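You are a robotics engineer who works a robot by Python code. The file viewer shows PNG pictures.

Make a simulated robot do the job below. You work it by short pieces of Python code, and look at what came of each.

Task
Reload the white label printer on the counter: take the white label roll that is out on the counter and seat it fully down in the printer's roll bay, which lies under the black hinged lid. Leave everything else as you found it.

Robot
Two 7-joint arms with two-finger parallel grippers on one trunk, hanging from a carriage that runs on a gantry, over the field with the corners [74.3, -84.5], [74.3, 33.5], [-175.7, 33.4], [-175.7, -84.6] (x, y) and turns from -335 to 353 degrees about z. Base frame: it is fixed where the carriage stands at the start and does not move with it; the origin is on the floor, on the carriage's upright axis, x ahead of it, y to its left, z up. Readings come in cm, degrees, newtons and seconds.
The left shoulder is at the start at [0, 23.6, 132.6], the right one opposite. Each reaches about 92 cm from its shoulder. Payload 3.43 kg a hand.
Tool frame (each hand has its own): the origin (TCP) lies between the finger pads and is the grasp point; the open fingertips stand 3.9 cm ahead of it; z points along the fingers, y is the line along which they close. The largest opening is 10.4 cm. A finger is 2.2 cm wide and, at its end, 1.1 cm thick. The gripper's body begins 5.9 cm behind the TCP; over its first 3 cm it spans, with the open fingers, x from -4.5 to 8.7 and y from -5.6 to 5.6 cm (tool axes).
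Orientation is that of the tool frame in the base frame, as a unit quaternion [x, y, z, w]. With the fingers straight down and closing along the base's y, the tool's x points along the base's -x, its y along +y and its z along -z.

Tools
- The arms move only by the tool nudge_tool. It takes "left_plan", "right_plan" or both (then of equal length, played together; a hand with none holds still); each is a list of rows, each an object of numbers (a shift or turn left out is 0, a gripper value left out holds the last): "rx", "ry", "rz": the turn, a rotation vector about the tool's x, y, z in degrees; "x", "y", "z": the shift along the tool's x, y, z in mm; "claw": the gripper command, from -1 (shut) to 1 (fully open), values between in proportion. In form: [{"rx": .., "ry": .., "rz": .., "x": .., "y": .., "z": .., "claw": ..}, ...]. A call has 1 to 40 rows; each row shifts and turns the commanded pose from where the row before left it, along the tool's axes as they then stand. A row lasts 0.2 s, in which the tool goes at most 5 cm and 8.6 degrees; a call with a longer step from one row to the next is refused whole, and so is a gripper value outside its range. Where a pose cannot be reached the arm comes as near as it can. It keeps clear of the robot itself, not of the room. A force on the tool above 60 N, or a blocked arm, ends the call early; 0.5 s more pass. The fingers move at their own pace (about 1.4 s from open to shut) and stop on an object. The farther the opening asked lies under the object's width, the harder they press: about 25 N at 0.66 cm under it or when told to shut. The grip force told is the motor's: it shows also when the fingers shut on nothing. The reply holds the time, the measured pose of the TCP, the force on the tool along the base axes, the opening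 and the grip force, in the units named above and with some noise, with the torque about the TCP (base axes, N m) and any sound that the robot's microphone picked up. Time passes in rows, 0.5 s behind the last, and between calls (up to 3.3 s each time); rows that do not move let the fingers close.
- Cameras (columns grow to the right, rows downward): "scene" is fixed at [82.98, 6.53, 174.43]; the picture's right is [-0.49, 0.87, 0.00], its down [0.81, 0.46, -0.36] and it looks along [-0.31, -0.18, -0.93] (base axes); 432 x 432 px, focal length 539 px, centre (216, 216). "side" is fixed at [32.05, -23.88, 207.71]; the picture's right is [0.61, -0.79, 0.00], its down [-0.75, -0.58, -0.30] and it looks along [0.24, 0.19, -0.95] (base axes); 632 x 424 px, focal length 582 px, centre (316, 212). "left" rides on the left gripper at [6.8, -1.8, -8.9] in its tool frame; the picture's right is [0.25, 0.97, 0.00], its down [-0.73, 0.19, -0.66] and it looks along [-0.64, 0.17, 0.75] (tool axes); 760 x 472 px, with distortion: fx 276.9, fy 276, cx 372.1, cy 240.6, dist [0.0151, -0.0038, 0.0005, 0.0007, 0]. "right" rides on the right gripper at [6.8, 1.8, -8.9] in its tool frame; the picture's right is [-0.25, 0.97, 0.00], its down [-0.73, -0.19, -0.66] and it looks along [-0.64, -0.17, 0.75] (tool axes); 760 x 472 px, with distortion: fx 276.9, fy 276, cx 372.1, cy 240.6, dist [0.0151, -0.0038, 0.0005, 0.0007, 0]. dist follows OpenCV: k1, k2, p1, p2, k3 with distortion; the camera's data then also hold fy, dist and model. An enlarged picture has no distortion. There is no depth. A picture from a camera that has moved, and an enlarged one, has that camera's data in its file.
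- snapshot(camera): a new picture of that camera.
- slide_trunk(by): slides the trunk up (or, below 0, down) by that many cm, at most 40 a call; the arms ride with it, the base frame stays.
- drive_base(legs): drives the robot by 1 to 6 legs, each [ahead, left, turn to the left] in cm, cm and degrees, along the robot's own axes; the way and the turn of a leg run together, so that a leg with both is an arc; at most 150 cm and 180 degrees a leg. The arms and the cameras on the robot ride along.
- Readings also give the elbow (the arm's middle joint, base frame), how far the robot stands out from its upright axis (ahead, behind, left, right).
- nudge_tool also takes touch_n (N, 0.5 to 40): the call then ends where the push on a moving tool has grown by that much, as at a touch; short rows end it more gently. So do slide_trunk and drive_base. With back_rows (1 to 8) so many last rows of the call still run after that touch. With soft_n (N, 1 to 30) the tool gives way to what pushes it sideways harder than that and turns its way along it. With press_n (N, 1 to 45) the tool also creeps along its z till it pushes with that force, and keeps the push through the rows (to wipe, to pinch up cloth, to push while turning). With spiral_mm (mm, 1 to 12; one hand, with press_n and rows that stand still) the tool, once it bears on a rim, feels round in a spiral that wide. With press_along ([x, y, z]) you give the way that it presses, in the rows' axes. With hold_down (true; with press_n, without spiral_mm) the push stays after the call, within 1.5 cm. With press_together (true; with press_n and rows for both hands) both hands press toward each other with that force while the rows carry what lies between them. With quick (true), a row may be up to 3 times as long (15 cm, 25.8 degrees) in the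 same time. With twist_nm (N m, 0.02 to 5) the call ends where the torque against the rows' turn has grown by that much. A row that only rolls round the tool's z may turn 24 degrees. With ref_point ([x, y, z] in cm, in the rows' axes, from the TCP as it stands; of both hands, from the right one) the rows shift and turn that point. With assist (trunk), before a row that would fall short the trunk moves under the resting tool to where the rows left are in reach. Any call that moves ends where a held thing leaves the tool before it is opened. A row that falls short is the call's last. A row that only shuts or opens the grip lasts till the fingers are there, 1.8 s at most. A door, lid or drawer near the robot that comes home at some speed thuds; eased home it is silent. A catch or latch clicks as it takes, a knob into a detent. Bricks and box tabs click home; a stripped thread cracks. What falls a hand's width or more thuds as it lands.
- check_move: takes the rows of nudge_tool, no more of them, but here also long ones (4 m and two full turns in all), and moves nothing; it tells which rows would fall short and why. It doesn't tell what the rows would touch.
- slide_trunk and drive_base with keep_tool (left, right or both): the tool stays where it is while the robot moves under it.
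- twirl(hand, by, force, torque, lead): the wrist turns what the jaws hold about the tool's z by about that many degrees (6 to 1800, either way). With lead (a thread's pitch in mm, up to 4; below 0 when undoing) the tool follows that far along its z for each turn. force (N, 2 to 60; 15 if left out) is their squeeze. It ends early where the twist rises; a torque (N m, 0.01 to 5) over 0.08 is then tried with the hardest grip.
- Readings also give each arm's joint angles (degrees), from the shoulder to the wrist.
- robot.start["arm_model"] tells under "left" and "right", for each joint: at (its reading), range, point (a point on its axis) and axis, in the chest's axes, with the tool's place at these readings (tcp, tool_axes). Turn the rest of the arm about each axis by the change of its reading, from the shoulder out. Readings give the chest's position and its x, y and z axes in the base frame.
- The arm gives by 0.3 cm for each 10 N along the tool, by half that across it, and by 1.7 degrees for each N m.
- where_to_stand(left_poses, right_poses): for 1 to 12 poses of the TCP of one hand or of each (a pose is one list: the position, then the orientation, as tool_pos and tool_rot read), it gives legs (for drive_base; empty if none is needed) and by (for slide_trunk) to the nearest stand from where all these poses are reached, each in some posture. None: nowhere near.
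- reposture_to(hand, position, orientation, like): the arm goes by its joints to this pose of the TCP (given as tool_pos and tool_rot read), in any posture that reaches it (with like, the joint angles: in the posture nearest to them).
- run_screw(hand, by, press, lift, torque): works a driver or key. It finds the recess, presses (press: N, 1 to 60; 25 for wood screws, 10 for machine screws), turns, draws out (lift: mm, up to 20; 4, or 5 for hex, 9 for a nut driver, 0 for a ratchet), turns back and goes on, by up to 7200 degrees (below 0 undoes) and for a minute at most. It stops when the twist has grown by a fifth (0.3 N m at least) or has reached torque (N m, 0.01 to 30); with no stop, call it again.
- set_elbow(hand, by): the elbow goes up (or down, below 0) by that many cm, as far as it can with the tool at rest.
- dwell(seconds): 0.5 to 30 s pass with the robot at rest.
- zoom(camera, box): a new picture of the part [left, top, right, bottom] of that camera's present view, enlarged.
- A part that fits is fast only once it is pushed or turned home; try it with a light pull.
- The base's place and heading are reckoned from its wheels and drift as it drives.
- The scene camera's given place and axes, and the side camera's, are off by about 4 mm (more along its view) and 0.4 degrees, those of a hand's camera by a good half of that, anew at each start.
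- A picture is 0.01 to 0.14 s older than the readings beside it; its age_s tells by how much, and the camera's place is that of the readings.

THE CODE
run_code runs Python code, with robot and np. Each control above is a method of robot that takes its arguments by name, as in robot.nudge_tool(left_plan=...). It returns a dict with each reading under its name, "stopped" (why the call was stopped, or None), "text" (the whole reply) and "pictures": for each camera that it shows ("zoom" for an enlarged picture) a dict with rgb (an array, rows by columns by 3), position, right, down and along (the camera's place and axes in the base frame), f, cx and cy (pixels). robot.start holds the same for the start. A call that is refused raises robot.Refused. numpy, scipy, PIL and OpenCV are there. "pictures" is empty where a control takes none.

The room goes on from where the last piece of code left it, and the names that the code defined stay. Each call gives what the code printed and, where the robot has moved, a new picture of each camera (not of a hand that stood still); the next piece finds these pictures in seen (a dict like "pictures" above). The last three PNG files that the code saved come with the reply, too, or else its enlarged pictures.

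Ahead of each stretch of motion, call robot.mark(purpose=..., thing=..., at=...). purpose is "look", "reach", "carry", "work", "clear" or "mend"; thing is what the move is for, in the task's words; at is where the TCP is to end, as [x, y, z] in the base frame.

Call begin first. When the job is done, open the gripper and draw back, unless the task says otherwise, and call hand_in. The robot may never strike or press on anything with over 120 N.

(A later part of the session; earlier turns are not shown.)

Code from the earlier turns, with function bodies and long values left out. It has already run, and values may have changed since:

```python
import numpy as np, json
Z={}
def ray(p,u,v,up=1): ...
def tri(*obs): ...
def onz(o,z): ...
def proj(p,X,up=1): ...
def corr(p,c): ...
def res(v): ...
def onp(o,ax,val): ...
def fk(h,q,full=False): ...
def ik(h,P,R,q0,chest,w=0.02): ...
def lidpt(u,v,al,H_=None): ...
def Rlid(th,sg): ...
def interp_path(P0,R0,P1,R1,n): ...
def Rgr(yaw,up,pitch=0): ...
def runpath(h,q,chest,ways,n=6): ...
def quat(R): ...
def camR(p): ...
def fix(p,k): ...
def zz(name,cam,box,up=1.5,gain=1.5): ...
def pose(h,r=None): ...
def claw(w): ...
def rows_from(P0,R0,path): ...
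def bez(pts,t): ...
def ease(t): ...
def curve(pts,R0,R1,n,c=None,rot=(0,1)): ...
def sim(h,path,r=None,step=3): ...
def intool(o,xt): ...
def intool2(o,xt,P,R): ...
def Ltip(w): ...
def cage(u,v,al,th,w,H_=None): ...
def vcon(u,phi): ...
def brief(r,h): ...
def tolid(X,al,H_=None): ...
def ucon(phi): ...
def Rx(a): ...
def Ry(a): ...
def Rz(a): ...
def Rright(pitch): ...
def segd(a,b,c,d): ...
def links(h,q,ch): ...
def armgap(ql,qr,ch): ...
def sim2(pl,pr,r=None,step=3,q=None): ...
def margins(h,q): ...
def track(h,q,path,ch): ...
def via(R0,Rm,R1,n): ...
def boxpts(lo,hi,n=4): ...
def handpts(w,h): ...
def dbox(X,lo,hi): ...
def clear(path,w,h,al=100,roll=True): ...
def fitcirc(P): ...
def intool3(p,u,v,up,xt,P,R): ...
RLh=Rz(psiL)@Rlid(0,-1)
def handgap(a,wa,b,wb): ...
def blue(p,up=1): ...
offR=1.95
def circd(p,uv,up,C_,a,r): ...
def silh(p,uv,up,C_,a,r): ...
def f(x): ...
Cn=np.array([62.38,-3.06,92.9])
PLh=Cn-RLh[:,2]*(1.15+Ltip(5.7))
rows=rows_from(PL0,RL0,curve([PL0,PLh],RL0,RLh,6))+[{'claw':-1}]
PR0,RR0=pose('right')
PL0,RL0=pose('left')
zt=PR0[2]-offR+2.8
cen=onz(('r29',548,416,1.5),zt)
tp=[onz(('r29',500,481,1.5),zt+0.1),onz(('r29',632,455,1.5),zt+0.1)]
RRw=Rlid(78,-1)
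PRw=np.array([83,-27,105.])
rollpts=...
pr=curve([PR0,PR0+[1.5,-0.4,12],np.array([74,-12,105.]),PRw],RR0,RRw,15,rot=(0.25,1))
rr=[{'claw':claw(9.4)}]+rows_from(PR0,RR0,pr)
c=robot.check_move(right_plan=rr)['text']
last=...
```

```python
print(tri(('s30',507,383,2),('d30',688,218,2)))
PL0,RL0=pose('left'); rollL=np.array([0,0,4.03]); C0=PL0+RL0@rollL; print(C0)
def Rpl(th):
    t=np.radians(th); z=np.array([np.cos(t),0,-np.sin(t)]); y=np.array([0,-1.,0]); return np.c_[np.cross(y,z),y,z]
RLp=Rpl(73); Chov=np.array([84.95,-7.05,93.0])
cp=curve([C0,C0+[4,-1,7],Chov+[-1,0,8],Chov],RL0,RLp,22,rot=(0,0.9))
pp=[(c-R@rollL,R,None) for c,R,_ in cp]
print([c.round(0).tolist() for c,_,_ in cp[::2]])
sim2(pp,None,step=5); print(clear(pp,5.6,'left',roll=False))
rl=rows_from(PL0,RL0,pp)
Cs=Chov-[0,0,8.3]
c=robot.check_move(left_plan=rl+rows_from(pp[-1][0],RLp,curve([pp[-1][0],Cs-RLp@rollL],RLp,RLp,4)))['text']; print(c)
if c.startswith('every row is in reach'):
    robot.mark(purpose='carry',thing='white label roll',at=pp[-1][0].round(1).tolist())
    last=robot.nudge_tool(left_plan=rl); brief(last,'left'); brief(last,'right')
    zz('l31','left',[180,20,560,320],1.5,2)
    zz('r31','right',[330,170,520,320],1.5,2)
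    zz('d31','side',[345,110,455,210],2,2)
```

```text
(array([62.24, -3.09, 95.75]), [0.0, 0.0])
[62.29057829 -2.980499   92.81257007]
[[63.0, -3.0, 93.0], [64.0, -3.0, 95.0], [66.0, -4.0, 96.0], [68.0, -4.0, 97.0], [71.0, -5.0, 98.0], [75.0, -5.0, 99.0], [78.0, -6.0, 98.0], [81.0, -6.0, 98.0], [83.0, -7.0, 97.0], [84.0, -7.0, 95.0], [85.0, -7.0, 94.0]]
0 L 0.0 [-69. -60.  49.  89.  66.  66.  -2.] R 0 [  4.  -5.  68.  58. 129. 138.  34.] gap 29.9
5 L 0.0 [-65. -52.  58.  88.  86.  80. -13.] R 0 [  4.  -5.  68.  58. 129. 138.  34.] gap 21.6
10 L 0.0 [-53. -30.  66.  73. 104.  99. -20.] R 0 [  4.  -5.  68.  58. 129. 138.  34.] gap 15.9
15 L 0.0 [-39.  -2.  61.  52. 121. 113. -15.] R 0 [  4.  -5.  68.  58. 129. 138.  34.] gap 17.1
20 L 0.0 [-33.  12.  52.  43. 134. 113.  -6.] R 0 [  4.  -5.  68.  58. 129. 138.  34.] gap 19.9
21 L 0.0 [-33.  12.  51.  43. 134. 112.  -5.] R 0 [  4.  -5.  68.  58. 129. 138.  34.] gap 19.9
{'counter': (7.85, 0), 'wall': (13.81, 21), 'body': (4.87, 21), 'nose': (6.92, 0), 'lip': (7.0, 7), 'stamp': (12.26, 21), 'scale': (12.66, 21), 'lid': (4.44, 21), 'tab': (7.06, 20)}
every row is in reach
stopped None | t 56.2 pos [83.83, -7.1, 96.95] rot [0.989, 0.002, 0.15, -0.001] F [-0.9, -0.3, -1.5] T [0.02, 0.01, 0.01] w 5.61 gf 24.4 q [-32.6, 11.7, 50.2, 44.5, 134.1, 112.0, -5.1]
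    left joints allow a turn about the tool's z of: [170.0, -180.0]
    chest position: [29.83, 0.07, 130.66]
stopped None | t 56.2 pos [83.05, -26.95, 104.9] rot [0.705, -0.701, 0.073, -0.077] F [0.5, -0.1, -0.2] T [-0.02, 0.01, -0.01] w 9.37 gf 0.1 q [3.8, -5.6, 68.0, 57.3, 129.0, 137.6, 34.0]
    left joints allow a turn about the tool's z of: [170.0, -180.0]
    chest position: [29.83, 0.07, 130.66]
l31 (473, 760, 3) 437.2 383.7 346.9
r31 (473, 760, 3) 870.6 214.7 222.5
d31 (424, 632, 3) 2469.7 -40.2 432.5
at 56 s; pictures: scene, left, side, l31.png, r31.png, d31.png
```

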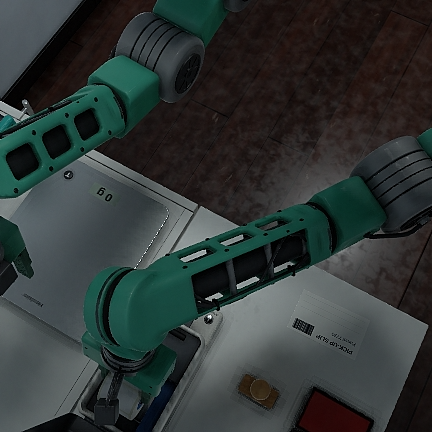

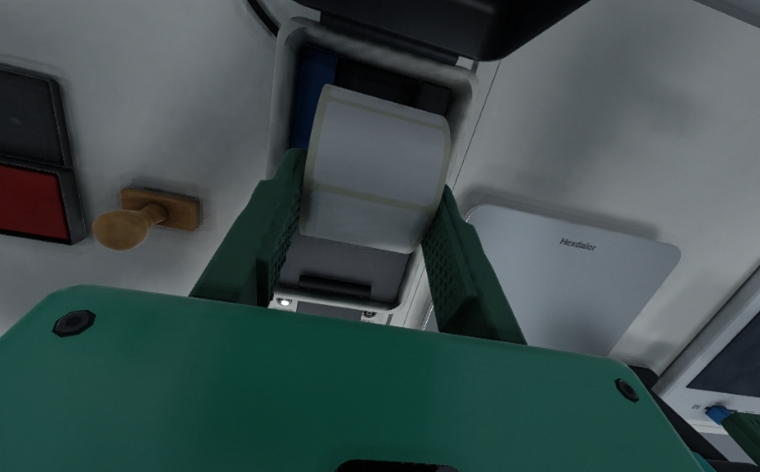

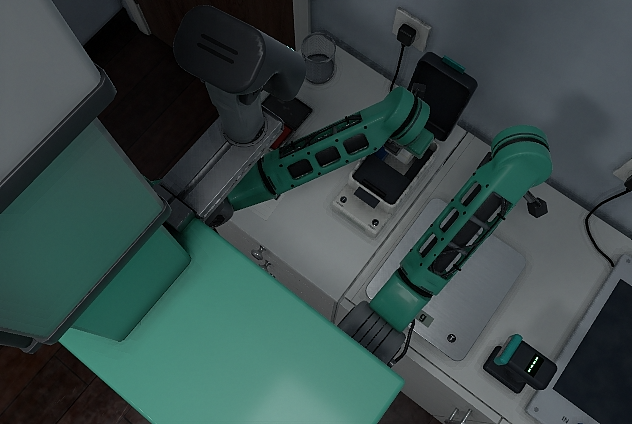

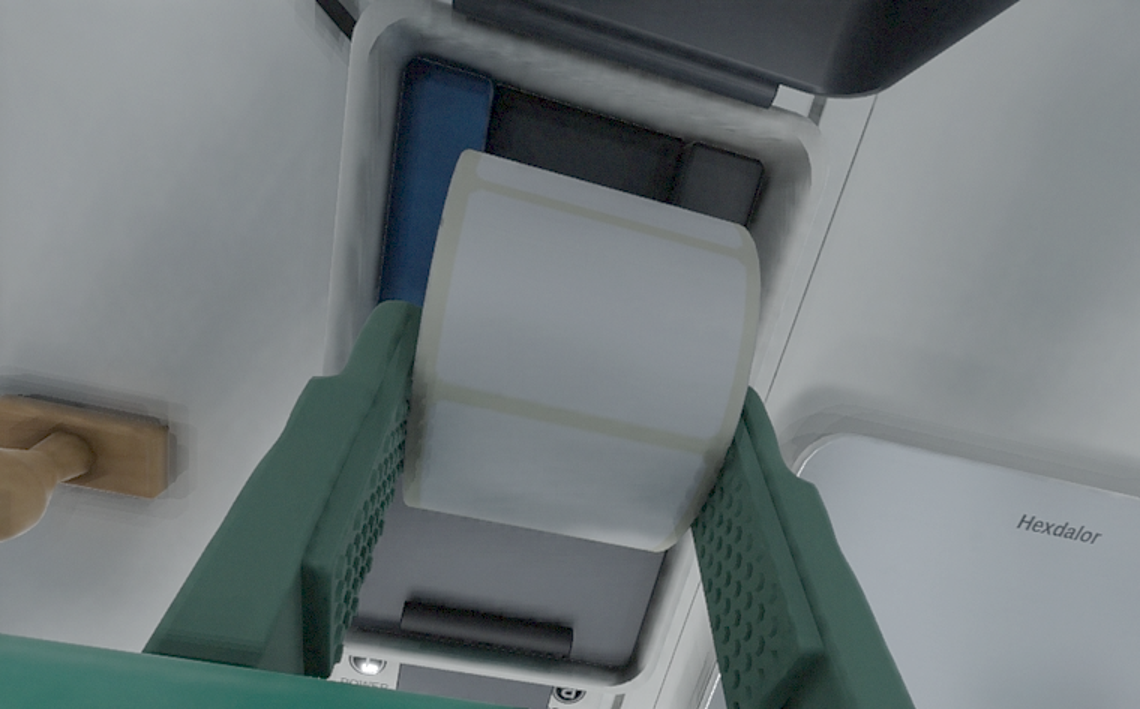

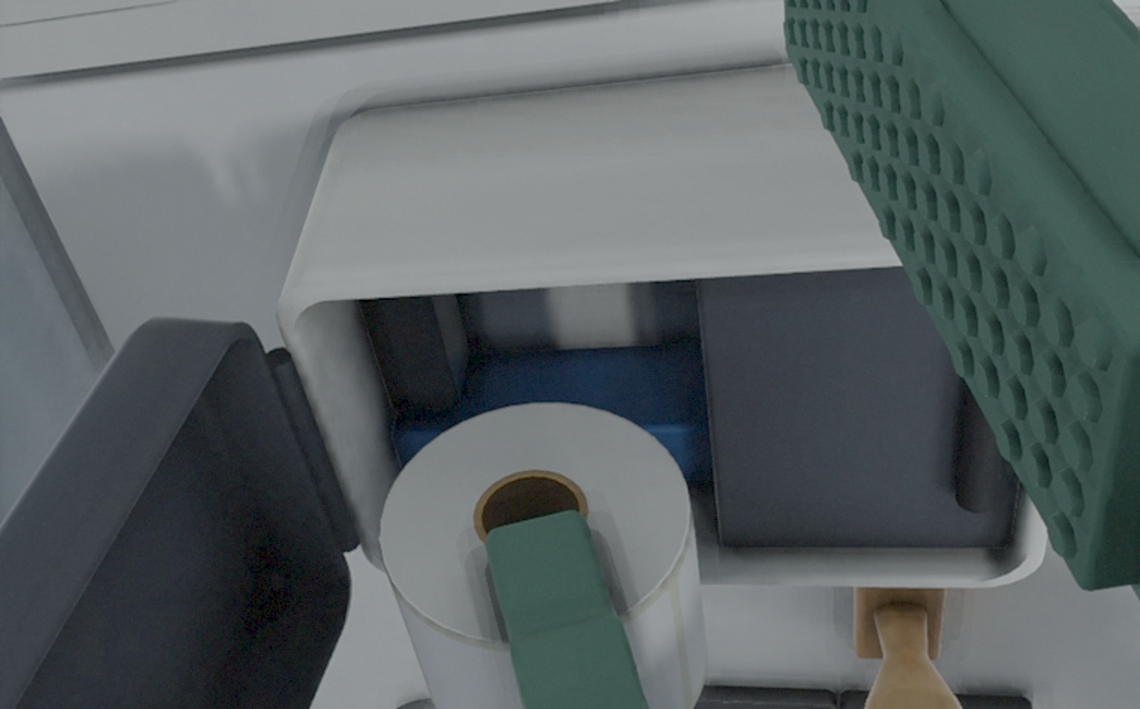

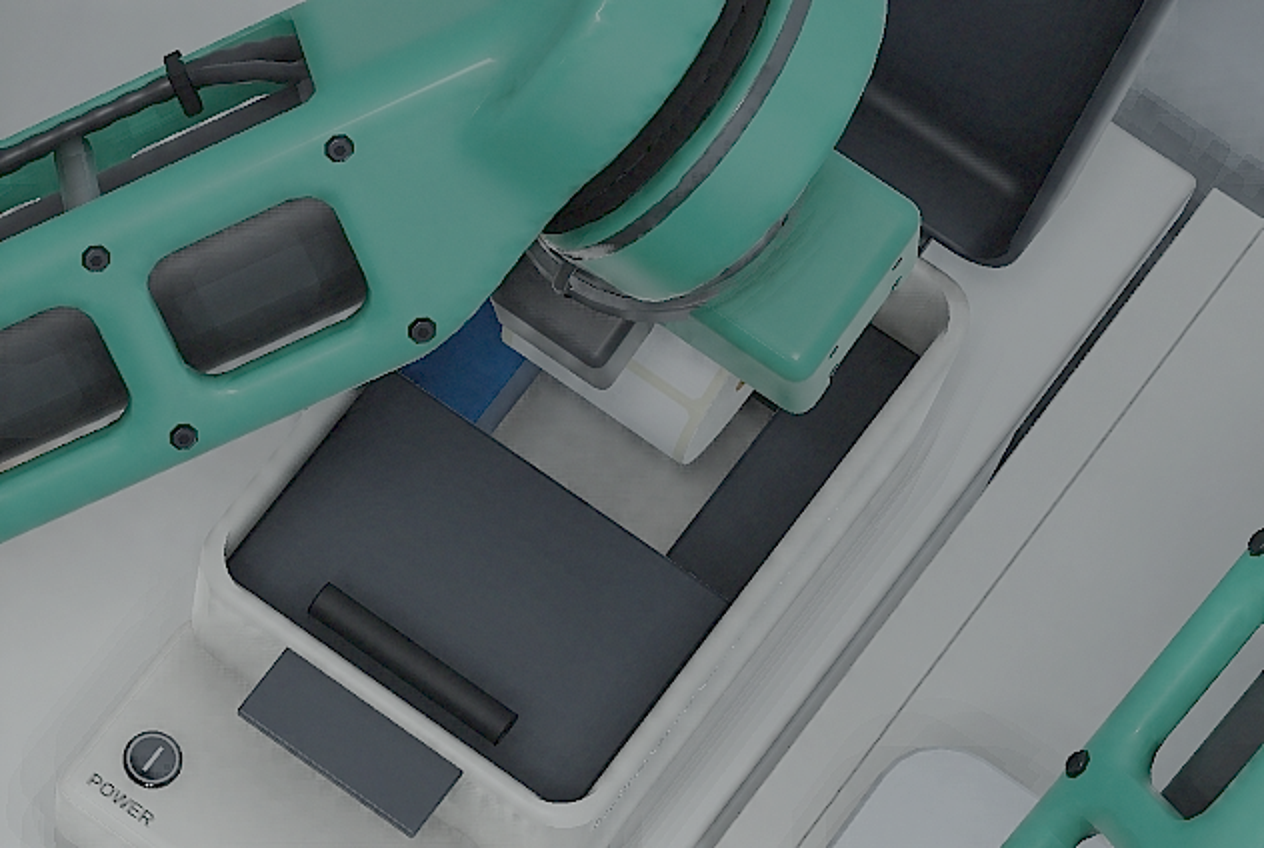

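```python
PL0,RL0=pose('left'); C0=PL0+RL0@rollL; print('by arm',C0.round(2), RL0[:,1].round(4))
face=[(381,530),(398,475),(460,422),(545,403),(620,418),(675,465),(692,520),(670,580),(630,612),(490,642),(420,612)]
for yf in (-9.75,-9.9,-10.05):
    P=np.array([onp(('r31',u,v,1.5),1,yf) for u,v in face]); print(yf,fitcirc(P[:,[0,2]]))
print('deck edge',onz(('r31',698,281,1.5),87.73),onz(('r31',721,546,1.5),87.73),'rear blk top',onz(('r31',433,297,1.5),84),onz(('r31',455,403,1.5),84),'foot',onp(('r31',468,353,1.5),1,-3.98),'blue foot',onp(('r31',600,347,1.5),1,-3.98),'blue top',onp(('r31',680,425,1.5),1,-3.98))
print('left cam: blue inner',onz(('l31',493,82,1.5),85),onz(('l31',486,150,1.5),85),'dark inner',onz(('l31',690,143,1.5),85),onz(('l31',676,203,1.5),85),'hinge ends',onz(('l31',453,5,1.5),89),onz(('l31',775,96,1.5),89))
print('roll faces by left cam', [intool3(Z['l31'],u,v,1.5,3.33,PL0,RL0) for u,v in ((465,150),(745,226))])
ay=np.array([0,1.,0])
def f(x):
    return np.r_[circd(Z['l31'],[(458,160),(436,245),(420,330),(404,490)],1.5,x[:3]+ay*x[3],ay,3.6),circd(Z['l31'],[(752,236),(761,290),(752,370),(680,540)],1.5,x[:3]-ay*x[3],ay,3.6),silh(Z['l31'],[(500,159),(700,213),(450,514),(620,544)],1.5,x[:3],ay,3.6)]
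from scipy.optimize import minimize
s=minimize(lambda x:(f(x)**2).sum(),np.r_[C0,2.8],method='Nelder-Mead',options=dict(initial_simplex=np.r_[[np.r_[C0,2.8]],np.r_[C0,2.8]+0.2*np.eye(4)])); print('left cam roll',s.x.round(2),f(s.x).round(1))
print('side: deck',onz(('d31',560,483,2),87.73),'roll front silhouette x at z=92.3',onz(('d31',600,408,2),92.0),'dark inner',onz(('d31',720,487,2),85),'blue inner',onz(('d31',500,390,2),85),'corner',onz(('d31',686,463,2),91.8))
```

```text
by arm [85.02 -7.09 93.1 ] [ 0.0043 -1.     -0.0014]
-9.75 (array([84.93, 93.21]), np.float64(3.63))
-9.9 (array([84.89, 93.33]), np.float64(3.61))
-10.05 (array([84.86, 93.45]), np.float64(3.58))
deck edge [ 80.99 -11.93  87.73] [81.01 -1.58 87.73] rear blk top [88.83 -8.69 84.  ] [89.03 -4.14 84.  ] foot [88.94 -3.98 81.52] blue foot [84.57 -3.98 81.52] blue top [82.03 -3.98 85.07]
left cam: blue inner [91.19 -3.8  85.  ] [89.43 -3.93 85.  ] dark inner [91.17 -9.94 85.  ] [ 89.48 -10.02  85.  ] hinge ends [91.82 -2.92 89.  ] [ 92.07 -10.91  89.  ]
roll faces by left cam [array([ 3.33, -3.08,  6.04]), array([3.33, 3.23, 6.27])]
left cam roll [85.14 -6.96 93.38  2.77] [ 1.8  0.4  0.4  2.1  0.6  0.5  0.5  0.5 -1.1  1.1  1.5 -1.1]
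side: deck [80.93 -7.25 87.73] roll front silhouette x at z=92.3 [81.48 -7.45 92.  ] dark inner [ 84.57 -10.32  85.  ] blue inner [83.25 -4.03 85.  ] corner [ 81.67 -10.02  91.8 ]
at 56 s; pictures: none, as the robot has not moved
```

```python
Pt=PL0+[0.02,0.02,-8.7]
zs=[1.0,2.2,3.4,4.4,5.2,6.0,6.7,7.2,7.6,7.9,8.15,8.4,8.7]
path=[(PL0+(Pt-PL0)*z/8.7,RLp) for z in zs]
robot.mark(purpose='carry',thing='white label roll',at=(PL0+[0,0,-8.1]).round(1).tolist())
last=robot.nudge_tool(left_plan=rows_from(PL0,RL0,path),touch_n=4); brief(last,'left')
P,R=pose('left'); print('roll centre',(P+R@rollL).round(2))
zz('l32','left',[180,0,560,300],1.5,2)
zz('r32','right',[330,170,520,320],1.5,2)
zz('d32','side',[345,110,455,210],2,2)
```

```text
stopped stopped in row 13 (left hand): the force on the tool changed by as much as was asked; the commanded pose now lies on the row's line, as far along as the tool got | t 60.8 pos [83.73, -7.17, 88.63] rot [0.989, -0.004, 0.15, 0.0] F [-0.7, -0.3, -2.5] T [0.01, 0.03, -0.02] w 5.61 gf 23.8 q [-32.7, 12.5, 41.2, 43.4, 140.2, 99.3, 2.0]
    left joints allow a turn about the tool's z of: [180.0, -170.0]
    chest position: [29.84, 0.07, 130.65]
    stopped in row 13 (left hand): the force on the tool changed by as much as was asked; the commanded pose now lies on the row's line, as far along as the tool got
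roll centre [84.92 -7.17 84.78]
l32 (473, 760, 3) 437.6 383.6 378.4
r32 (473, 760, 3) 870.6 214.7 222.5
d32 (424, 632, 3) 2469.7 -40.2 432.5
at 61 s; pictures: scene, left, side, l32.png, r32.png, d32.png
```

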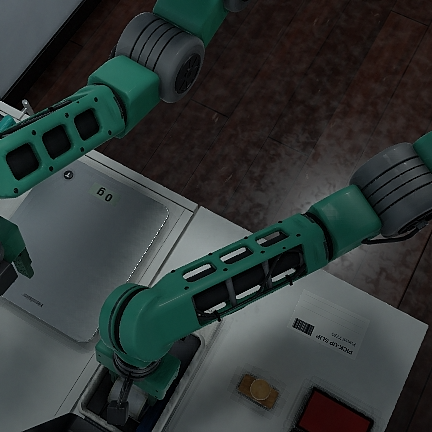

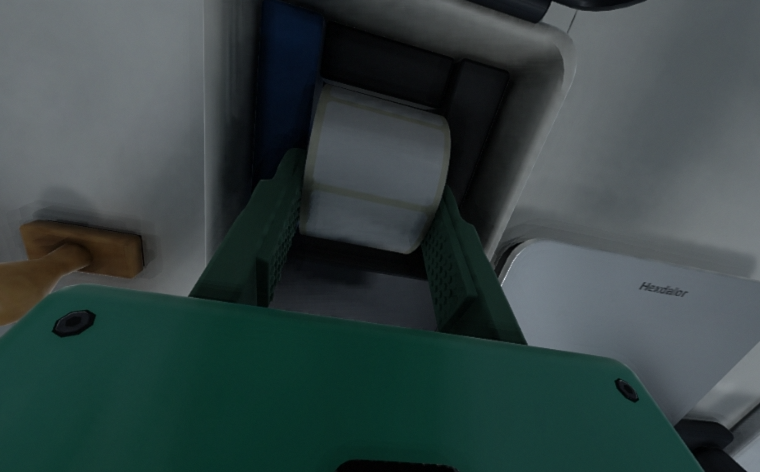

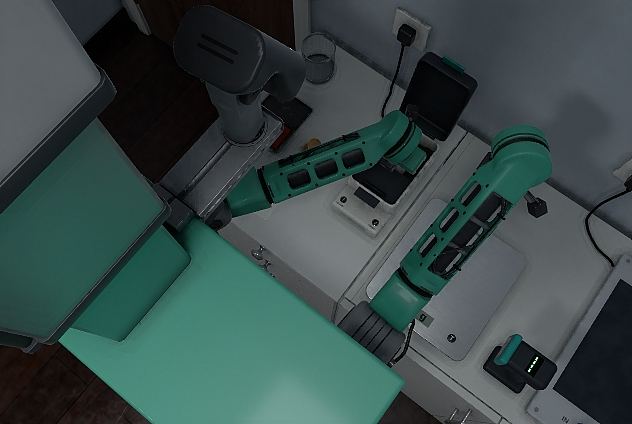

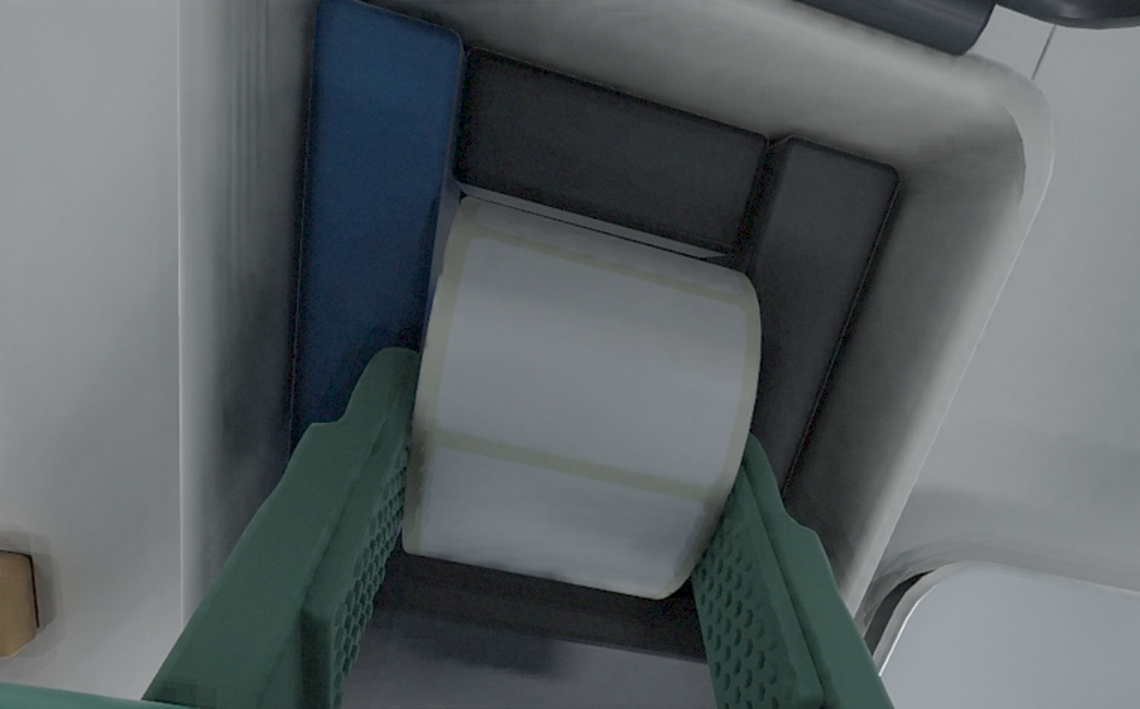

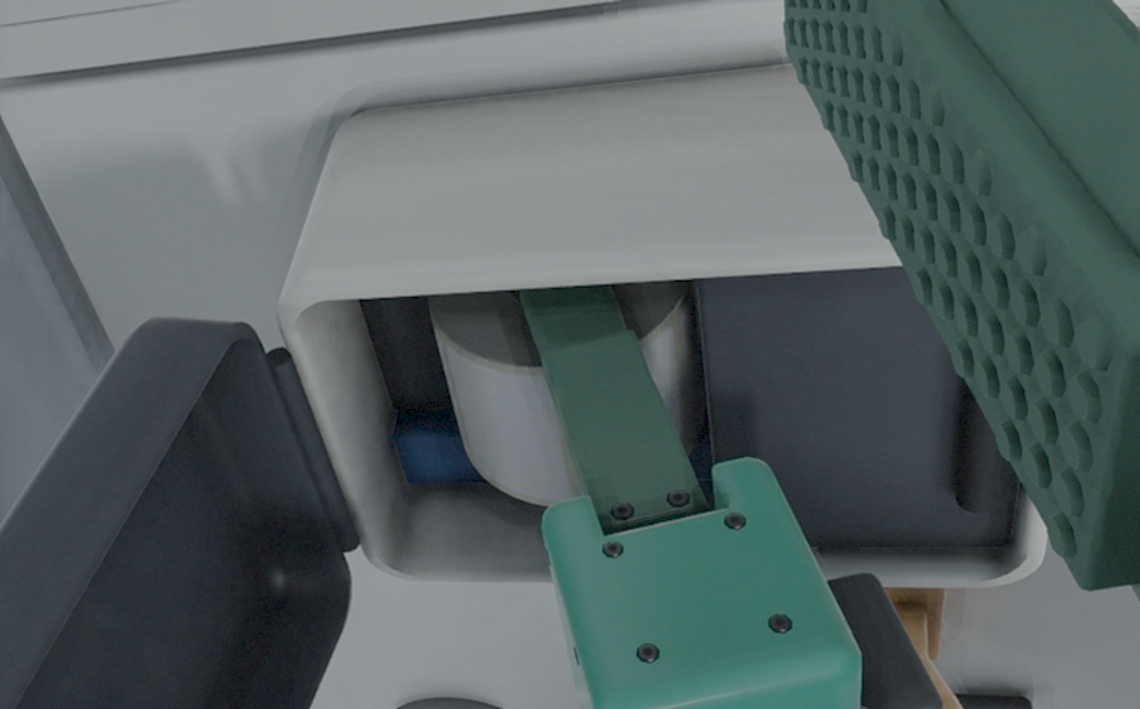

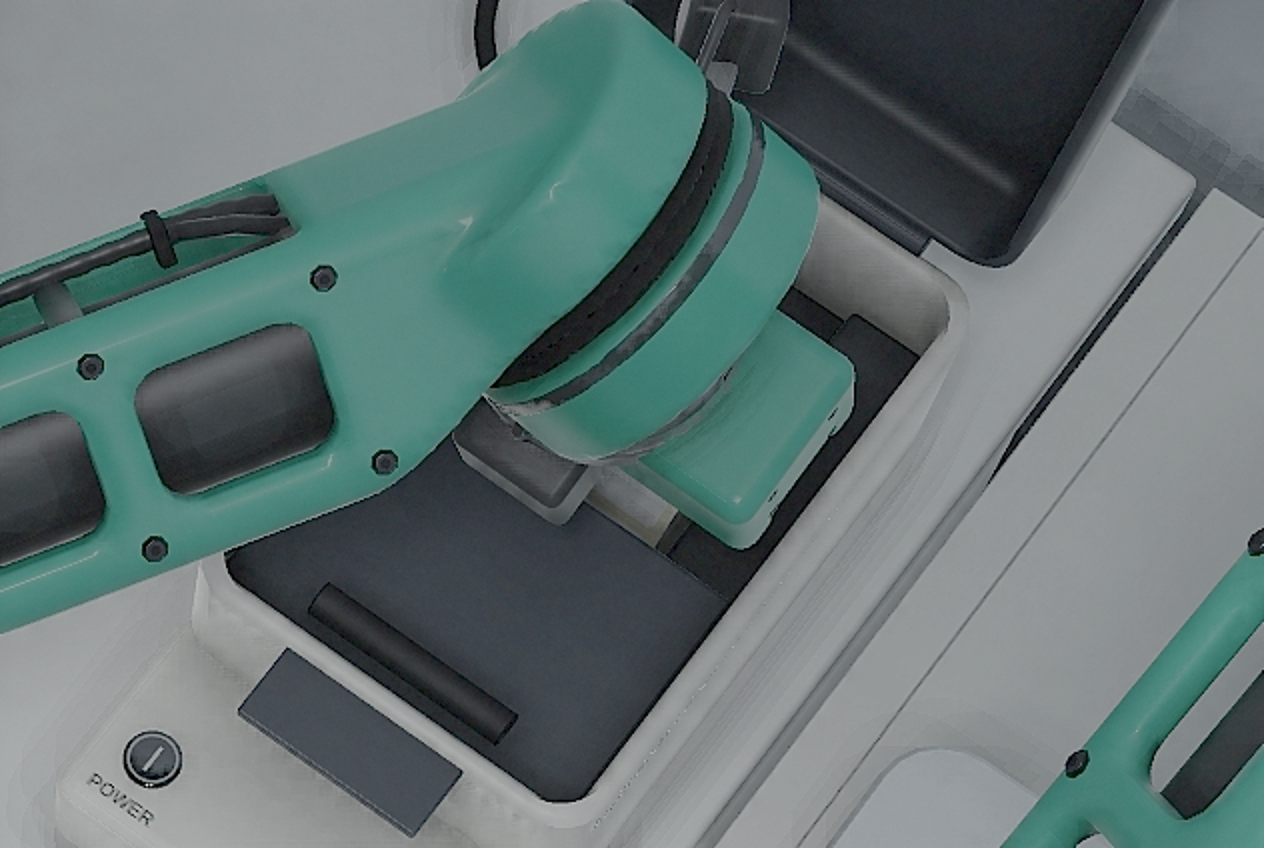

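```python
PL0,RL0=pose('left'); PR0,RR0=pose('right')
AL0=100.9
Pc,Rc_=cage(-0.5,-0.27-0.45,AL0,86,1.5); Ppre=Pc-Rc_[:,2]*2.4
PLe=np.array([68,18,104.]); RLe=Rpl(73)
n=20
up=[(PL0+np.array([-0.2,0,1.0])*d,RL0,None) for d in (0.8,2.2,4.0)]
pl=up+curve([up[-1][0],up[-1][0]+[-2,0,10],np.array([74,6,104.]),PLe],RL0,RLe,11)
pl=[(P,R,1.0 if i>=7 else None) for i,(P,R,_) in enumerate(pl)]; pl+=[pl[-1]]*(n-len(pl))
pr=[(PR0,RR0,None)]*5+curve([PR0,np.array([88,-24,116.]),Ppre+[-2,-3,4],Ppre],RR0,Rc_,n-5,claw(1.5))
sim2(pl,pr,step=2)
print(clear(pl[3:],[6.8]*4+[10.4]*20,'left',AL0,False)); print(clear(pr,[9.4]*7+[6.5,5,3.5]+[1.5]*20,'right',AL0,False))
rl=[{'claw':claw(6.8)}]+rows_from(PL0,RL0,pl); rr=[{}]+rows_from(PR0,RR0,pr)
print(Ppre, robot.check_move(left_plan=rl,right_plan=rr)['text'])
```

```text
0 L 0.0 [-33.  12.  42.  44. 140. 100.   1.] R 0.0 [  4.  -6.  68.  58. 129. 138.  34.] gap 20.5
2 L 0.0 [-33.  10.  46.  46. 137. 106.  -1.] R 0.0 [  4.  -6.  68.  58. 129. 138.  34.] gap 20.4
4 L 0.0 [-33.   6.  52.  49. 133. 113.  -6.] R 0.0 [  4.  -6.  68.  58. 129. 138.  34.] gap 21.1
6 L 0.0 [-32.  -3.  61.  55. 129. 122. -13.] R 0.0 [  3.  -0.  70.  51. 125. 142.  32.] gap 22.7
8 L 0.0 [-28. -18.  70.  66. 125. 129. -22.] R 0.0 [  0.   9.  70.  43. 122. 146.  31.] gap 26.2
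10 L 0.0 [-21. -33.  76.  79. 124. 133. -31.] R 0.0 [ -3.  21.  65.  36. 120. 147.  34.] gap 30.8
12 L 0.0 [-14. -45.  77.  91. 126. 134. -38.] R 0.0 [ -7.  33.  56.  30. 121. 145.  38.] gap 34.9
14 L 0.0 [-10. -49.  77.  95. 127. 134. -41.] R 0.0 [-10.  45.  45.  26. 124. 141.  45.] gap 35.3
16 L 0.0 [-10. -49.  77.  95. 127. 134. -41.] R 0.0 [-12.  55.  34.  24. 128. 136.  51.] gap 33.8
18 L 0.0 [-10. -49.  77.  95. 127. 134. -41.] R 0.0 [-14.  62.  25.  21. 131. 131.  55.] gap 33.1
19 L 0.0 [-10. -49.  77.  95. 127. 134. -41.] R 0.0 [-14.  64.  22.  21. 132. 129.  57.] gap 32.9
{'counter': (10.92, 0), 'wall': (15.1, 0), 'body': (2.22, 0), 'nose': (11.83, 0), 'lip': (10.12, 0), 'stamp': (10.05, 0), 'scale': (10.33, 0), 'lid': (5.51, 0), 'tab': (9.26, 0)}
{'counter': (19.89, 0), 'wall': (1.41, 19), 'body': (16.83, 0), 'nose': (20.92, 0), 'lip': (20.48, 0), 'stamp': (31.01, 19), 'scale': (16.09, 0), 'lid': (2.54, 19), 'tab': (1.9, 19)}
[ 97.41692142  -7.17       112.33250017] every row is in reach
at 61 s; pictures: scene, side
```

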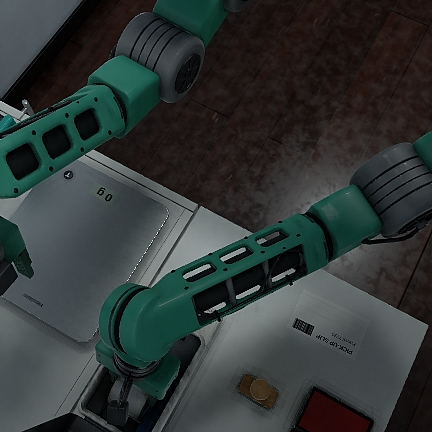

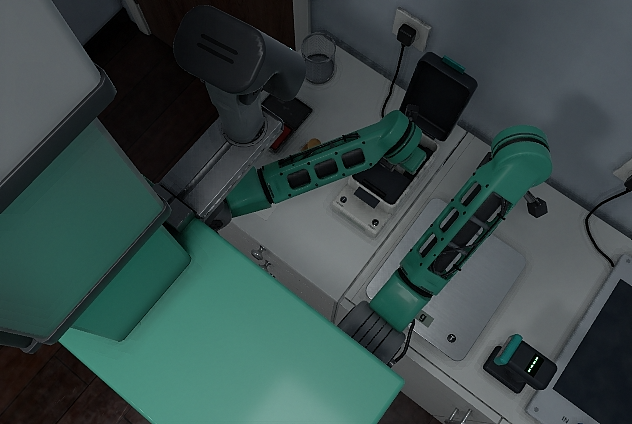

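```python
Pc,Rc_=cage(-0.5,-0.27-0.45,AL0,84.5,1.5); Ppre=Pc-Rc_[:,2]*2.4
pr=[(PR0,RR0,None)]*5+curve([PR0,np.array([88,-24,116.]),Ppre+[-2,-3,4],Ppre],RR0,Rc_,n-5,claw(1.5))
rr=rows_from(PR0,RR0,pr); rl=rows_from(PL0,RL0,pl)
robot.mark(purpose='clear',thing='white label roll',at=PLe.round(1).tolist())
last=robot.nudge_tool(left_plan=[{'claw':claw(6.8)}]+rl[:5],right_plan=None) if False else robot.nudge_tool(left_plan=[{'claw':claw(6.8)}]+rows_from(PL0,RL0,pl[:14]))
brief(last,'left')
zz('s33','scene',[80,325,187,432],2.4,2)
zz('r33','right',[330,170,520,320],1.5,2)
zz('d33','side',[345,110,455,210],2,2)
```

```text
stopped None | t 64.7 pos [68.0, 18.11, 104.03] rot [0.989, 0.0, 0.148, 0.002] F [-0.5, -0.6, -0.1] T [-0.03, -0.01, -0.01] w 10.37 gf 0.0 q [-9.4, -49.6, 76.0, 95.8, 128.0, 133.4, -40.9]
    left joints allow a turn about the tool's z of: [130.0, -230.0]
    chest position: [29.74, -0.08, 130.89]
s33 (432, 432, 3) 2177.8 549.1 -440.1
r33 (473, 760, 3) 870.6 214.7 222.5
d33 (424, 632, 3) 2469.7 -40.2 432.5
at 65 s; pictures: scene, left, side, s33.png, r33.png, d33.png
```

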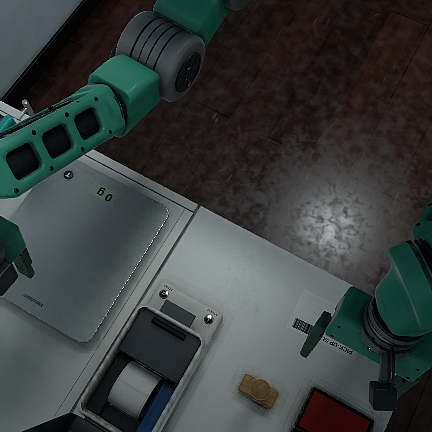

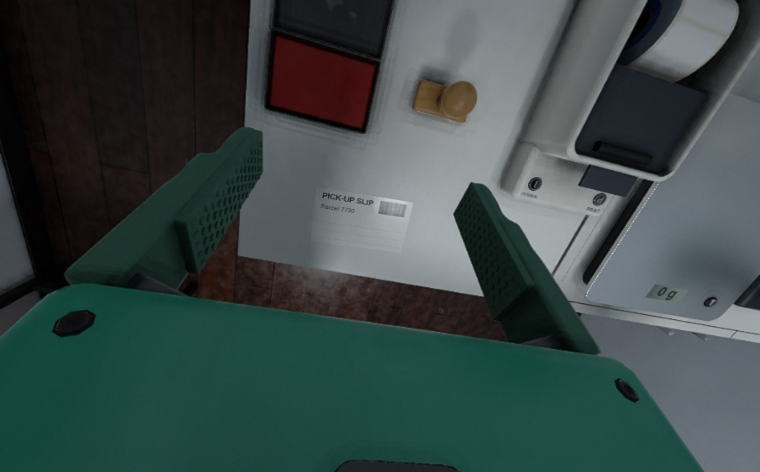

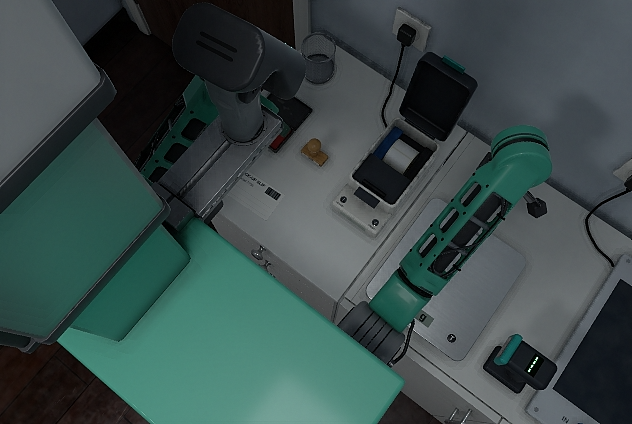

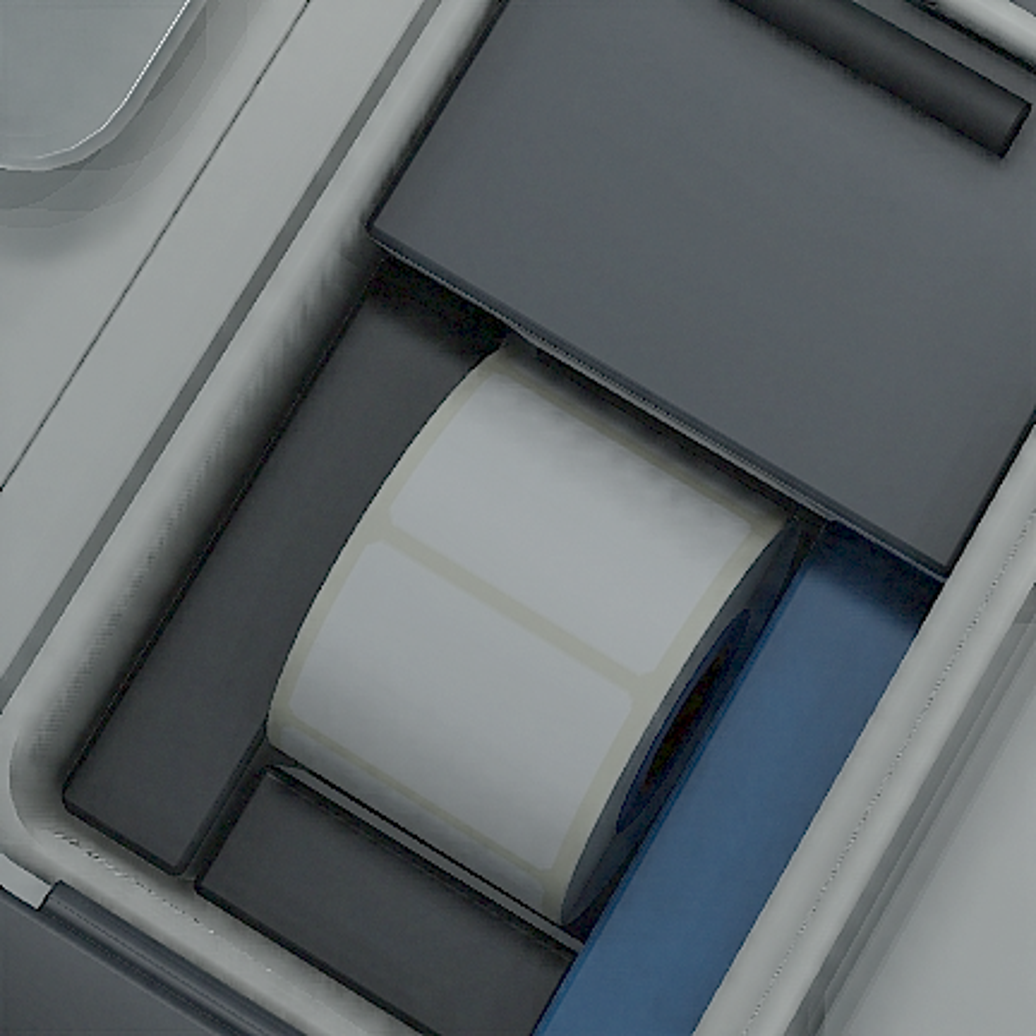

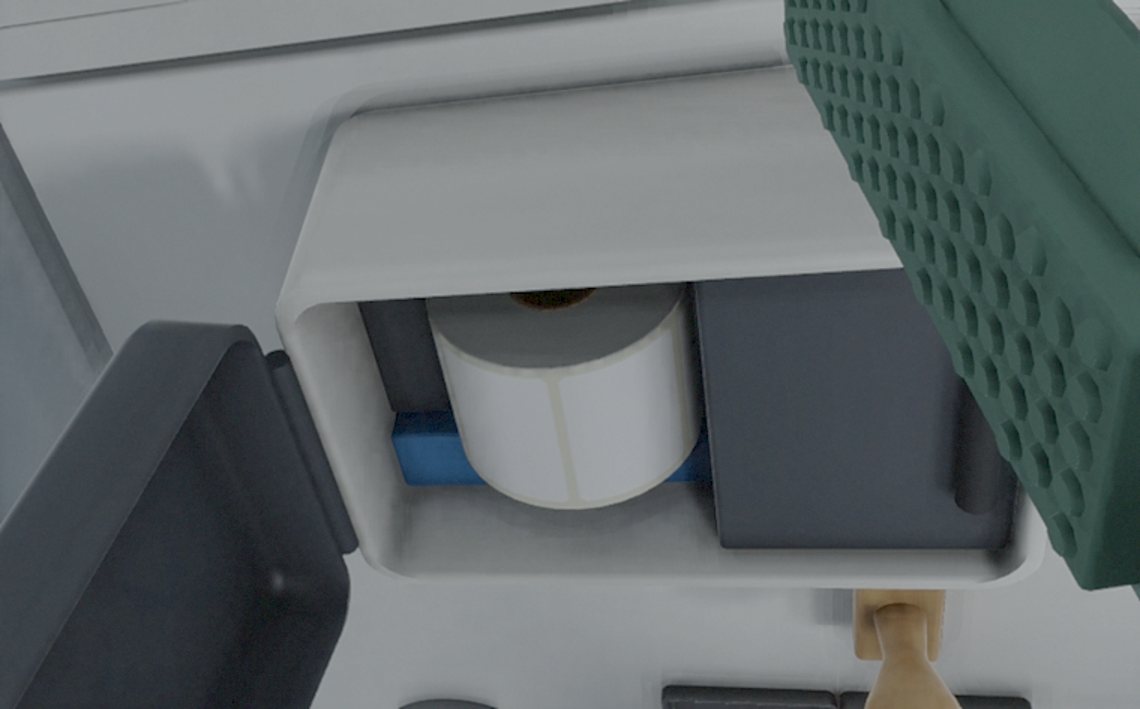

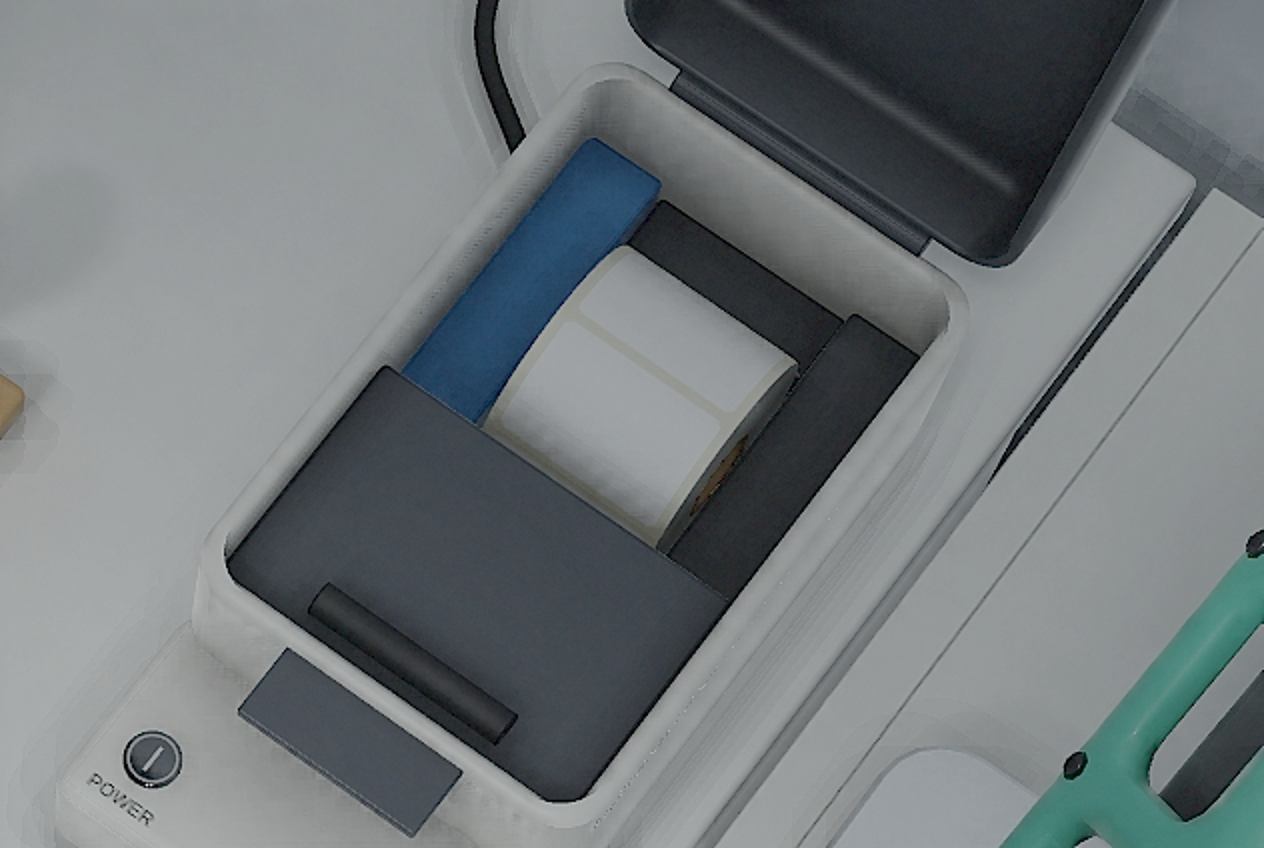

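```python
a=tri(('s33',372,527,2.4),('r33',550,373,1.5),('d33',731,422,2)); b=tri(('s33',643,692,2.4),('r33',574,505,1.5),('d33',570,314,2)); print(a,b)
for X in (a[0],b[0]): print('centre z',X[2]-np.sqrt(3.6**2-(X[0]-84.93)**2))
print('floor',tri(('s17',365,700,2.4),('s17',365,700,2.4)) if False else onp(('r31',600,347,1.5),1,-3.98))
PR0,RR0=pose('right')
pr=curve([PR0,np.array([88,-24,116.]),Ppre+[-2,-3,4],Ppre],RR0,Rc_,14,claw(1.5))
print(clear(pr,[9.4]*2+[8,6.5,5,3.5]+[1.5]*20,'right',AL0,False))
rr=rows_from(PR0,RR0,pr)
c=robot.check_move(right_plan=rr)['text']; print(c)
if c.startswith('every row is in reach') and a[0][2]<89 and b[0][2]<89:
    robot.mark(purpose='reach',thing='black hinged lid',at=Ppre.round(1).tolist())
    last=robot.nudge_tool(right_plan=rr); brief(last,'right')
    zz('r34','right',[270,70,490,260],1.5,2)
```

```text
(array([84.78, -9.85, 88.63]), [0.03, 0.1, 0.1]) (array([84.73, -4.78, 88.79]), [0.01, 0.17, 0.18])
centre z 85.03312635751546
centre z 85.19555984887772
floor [84.57 -3.98 81.52]
{'counter': (21.38, 0), 'wall': (1.69, 13), 'body': (17.52, 0), 'nose': (22.01, 0), 'lip': (21.23, 0), 'stamp': (30.96, 13), 'scale': (17.58, 0), 'lid': (2.5, 13), 'tab': (1.92, 13)}
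every row is in reach
stopped None | t 68.0 pos [97.25, -7.12, 112.22] rot [0.707, -0.706, 0.035, -0.032] F [-0.2, -0.5, -1.0] T [-0.02, 0.04, -0.04] w 1.5 gf 0.1 q [-14.5, 60.4, 24.3, 22.9, 132.3, 128.5, 57.8]
    right joints allow a turn about the tool's z of: [120.0, -230.0]
    chest position: [29.83, -0.07, 131.55]
r34 (473, 760, 3) 688.9 360.7 424.0
at 68 s; pictures: scene, right, side, r34.png
```

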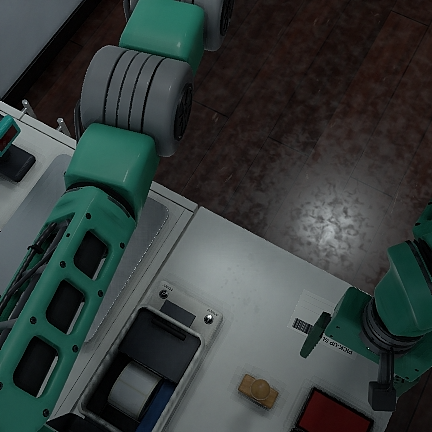

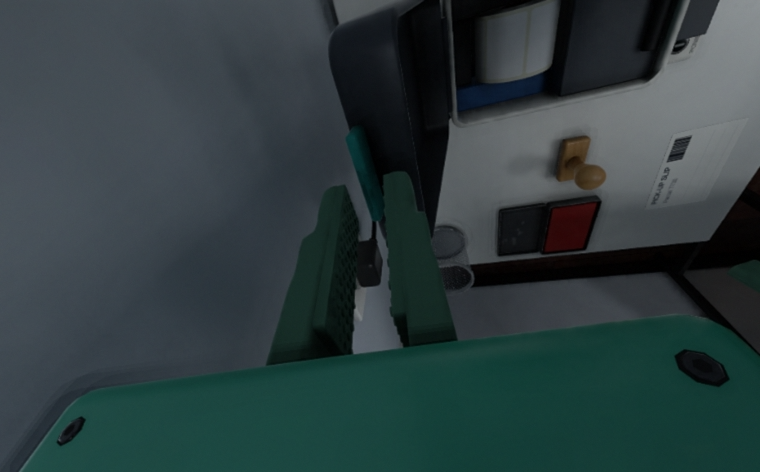

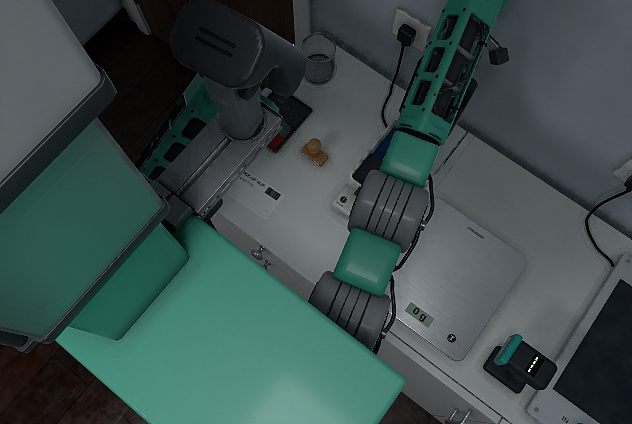

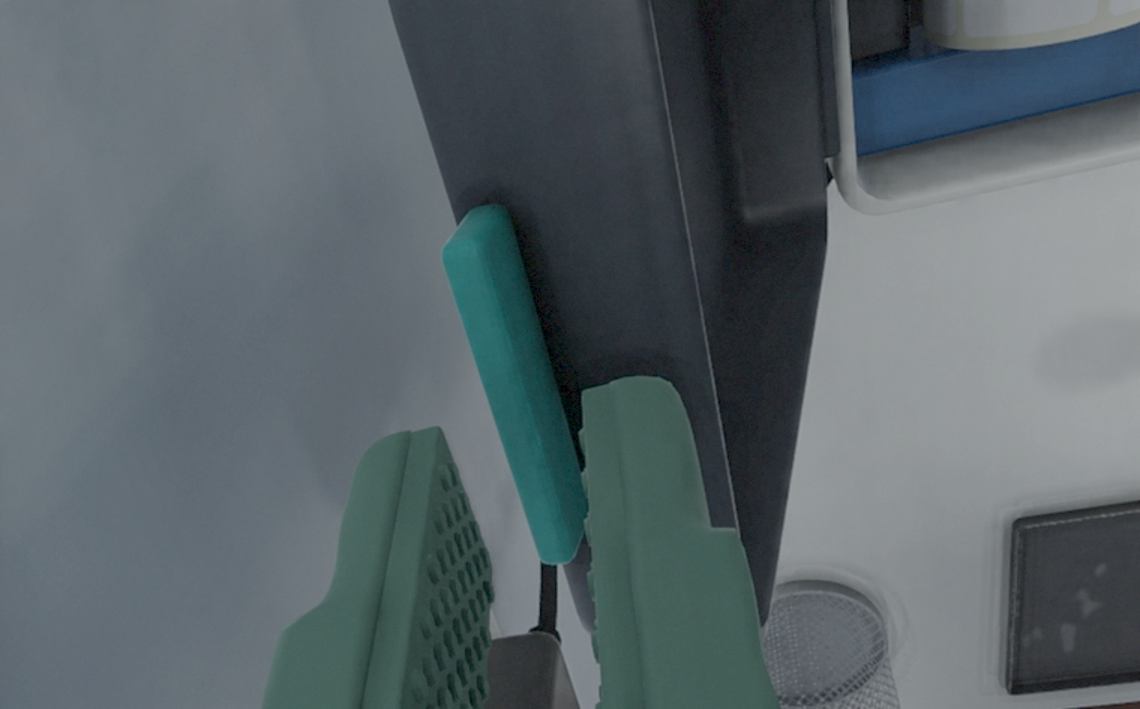

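```python
P0,R0=pose('right')
def edge_from_len(p,a,b,up,L):
    c,d1=ray(p,*a,up); _,d2=ray(p,*b,up)
    s=np.linalg.lstsq(np.c_[-d1,d2],np.array([0,L,0.]),rcond=None)[0]; return c+d1*s[0],c+d2*s[1]
A_,B_=edge_from_len(Z['r34'],(444,250),(541,559),1.5,4.95); print(A_.round(2),B_.round(2),tolid(A_,AL0),(R0.T@(A_-P0)).round(2))
for o in [('r34',444,250,1.5),('r34',490,255,1.5),('r34',472,210,1.5),('r34',508,207,1.5)]:
    X=onp(o,1,A_[1]); print(X,tolid(X,AL0),(R0.T@(X-P0)).round(2))
for o in [('r34',541,559,1.5),('r34',572,560,1.5)]:
    X=onp(o,1,B_[1]); print(X,tolid(X,AL0),(R0.T@(X-P0)).round(2))
print('tips',intool3(Z['r34'],582,391,1.5,1.0,P0,R0),intool3(Z['r34'],662,378,1.5,1.0,P0,R0),intool3(Z['r34'],440,427,1.5,1.0,P0,R0),Ltip(1.5))
```

```text
[ 98.39  -9.36 108.01] [ 98.41  -4.41 108.02] [-0.92  0.63] [ 2.22 -0.73  4.31]
[ 98.39  -9.36 108.01] [-0.92  0.64] [ 2.22 -0.73  4.31]
[ 97.71  -9.36 108.54] [-1.31 -0.13] [ 2.22 -0.11  3.72]
[ 98.21  -9.36 106.73] [0.37 0.7 ] [ 2.22 -0.43  5.57]
[ 97.68  -9.36 106.95] [0.25 0.14] [2.22 0.07 5.3 ]
[ 98.41  -4.41 108.02] [-0.93  0.65] [-2.73 -0.76  4.28]
[ 97.9   -4.41 108.16] [-0.98  0.13] [-2.73 -0.27  4.09]
tips [1.   0.7  2.16] [1.   1.62 2.02] [ 1.   -1.01  2.1 ] 2.0377
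at 68 s; pictures: none, as the robot has not moved
```

```python
Pc2=P0+R0@np.array([0,-0.08,2.55])
tipA=Pc2+R0@np.array([0,0.75,Ltip(1.5)]); print(tolid(tipA,99.7))
robot.mark(purpose='reach',thing='black hinged lid',at=Pc2.round(1).tolist())
last=robot.nudge_tool(right_plan=rows_from(P0,R0,curve([P0,Pc2],R0,R0,4)),touch_n=3); brief(last,'right')
zz('r35','right',[270,70,490,260],1.5,2)
P0,R0=pose('right')
def thc(al): return min(84.5,al) if al>=24 else al+(24-al)/3
als=[98.3,96,93,89.5,85.5,81.5,77.5,73.5]+list(np.arange(69,14,-4.5))+[11.5,8.5,6.5,5]
pathc=[cage(-0.4 if al>20 else -0.45,vcon(-0.45,thc(al)-al),al,thc(al),1.5) for al in als]
print(len(pathc),clear(pathc[-3:],1.5,'right',5,False))
print(robot.check_move(right_plan=rows_from(P0,R0,pathc+[cage(-0.45,-1.4,0,8,1.5)]))['text'])
```

```text
[-0.21 -0.23]
stopped None | t 69.4 pos [97.6, -7.1, 109.88] rot [0.707, -0.706, 0.036, -0.033] F [0.4, 0.2, -0.1] T [-0.03, 0.03, -0.03] w 1.5 gf 0.1 q [-14.4, 59.8, 21.7, 24.2, 134.5, 125.0, 59.9]
    right joints allow a turn about the tool's z of: [110.0, -230.0]
    chest position: [29.83, -0.08, 131.55]
r35 (473, 760, 3) 688.9 360.7 424.0
25 {'counter': (9.12, 2), 'wall': (30.69, 0), 'body': (2.56, 2), 'nose': (5.56, 2), 'lip': (3.03, 2), 'stamp': (12.12, 2), 'scale': (7.85, 2), 'lid': (0.24, 1), 'tab': (-0.15, 0)}
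every row is in reach
at 69 s; pictures: scene, right, side, r35.png
```

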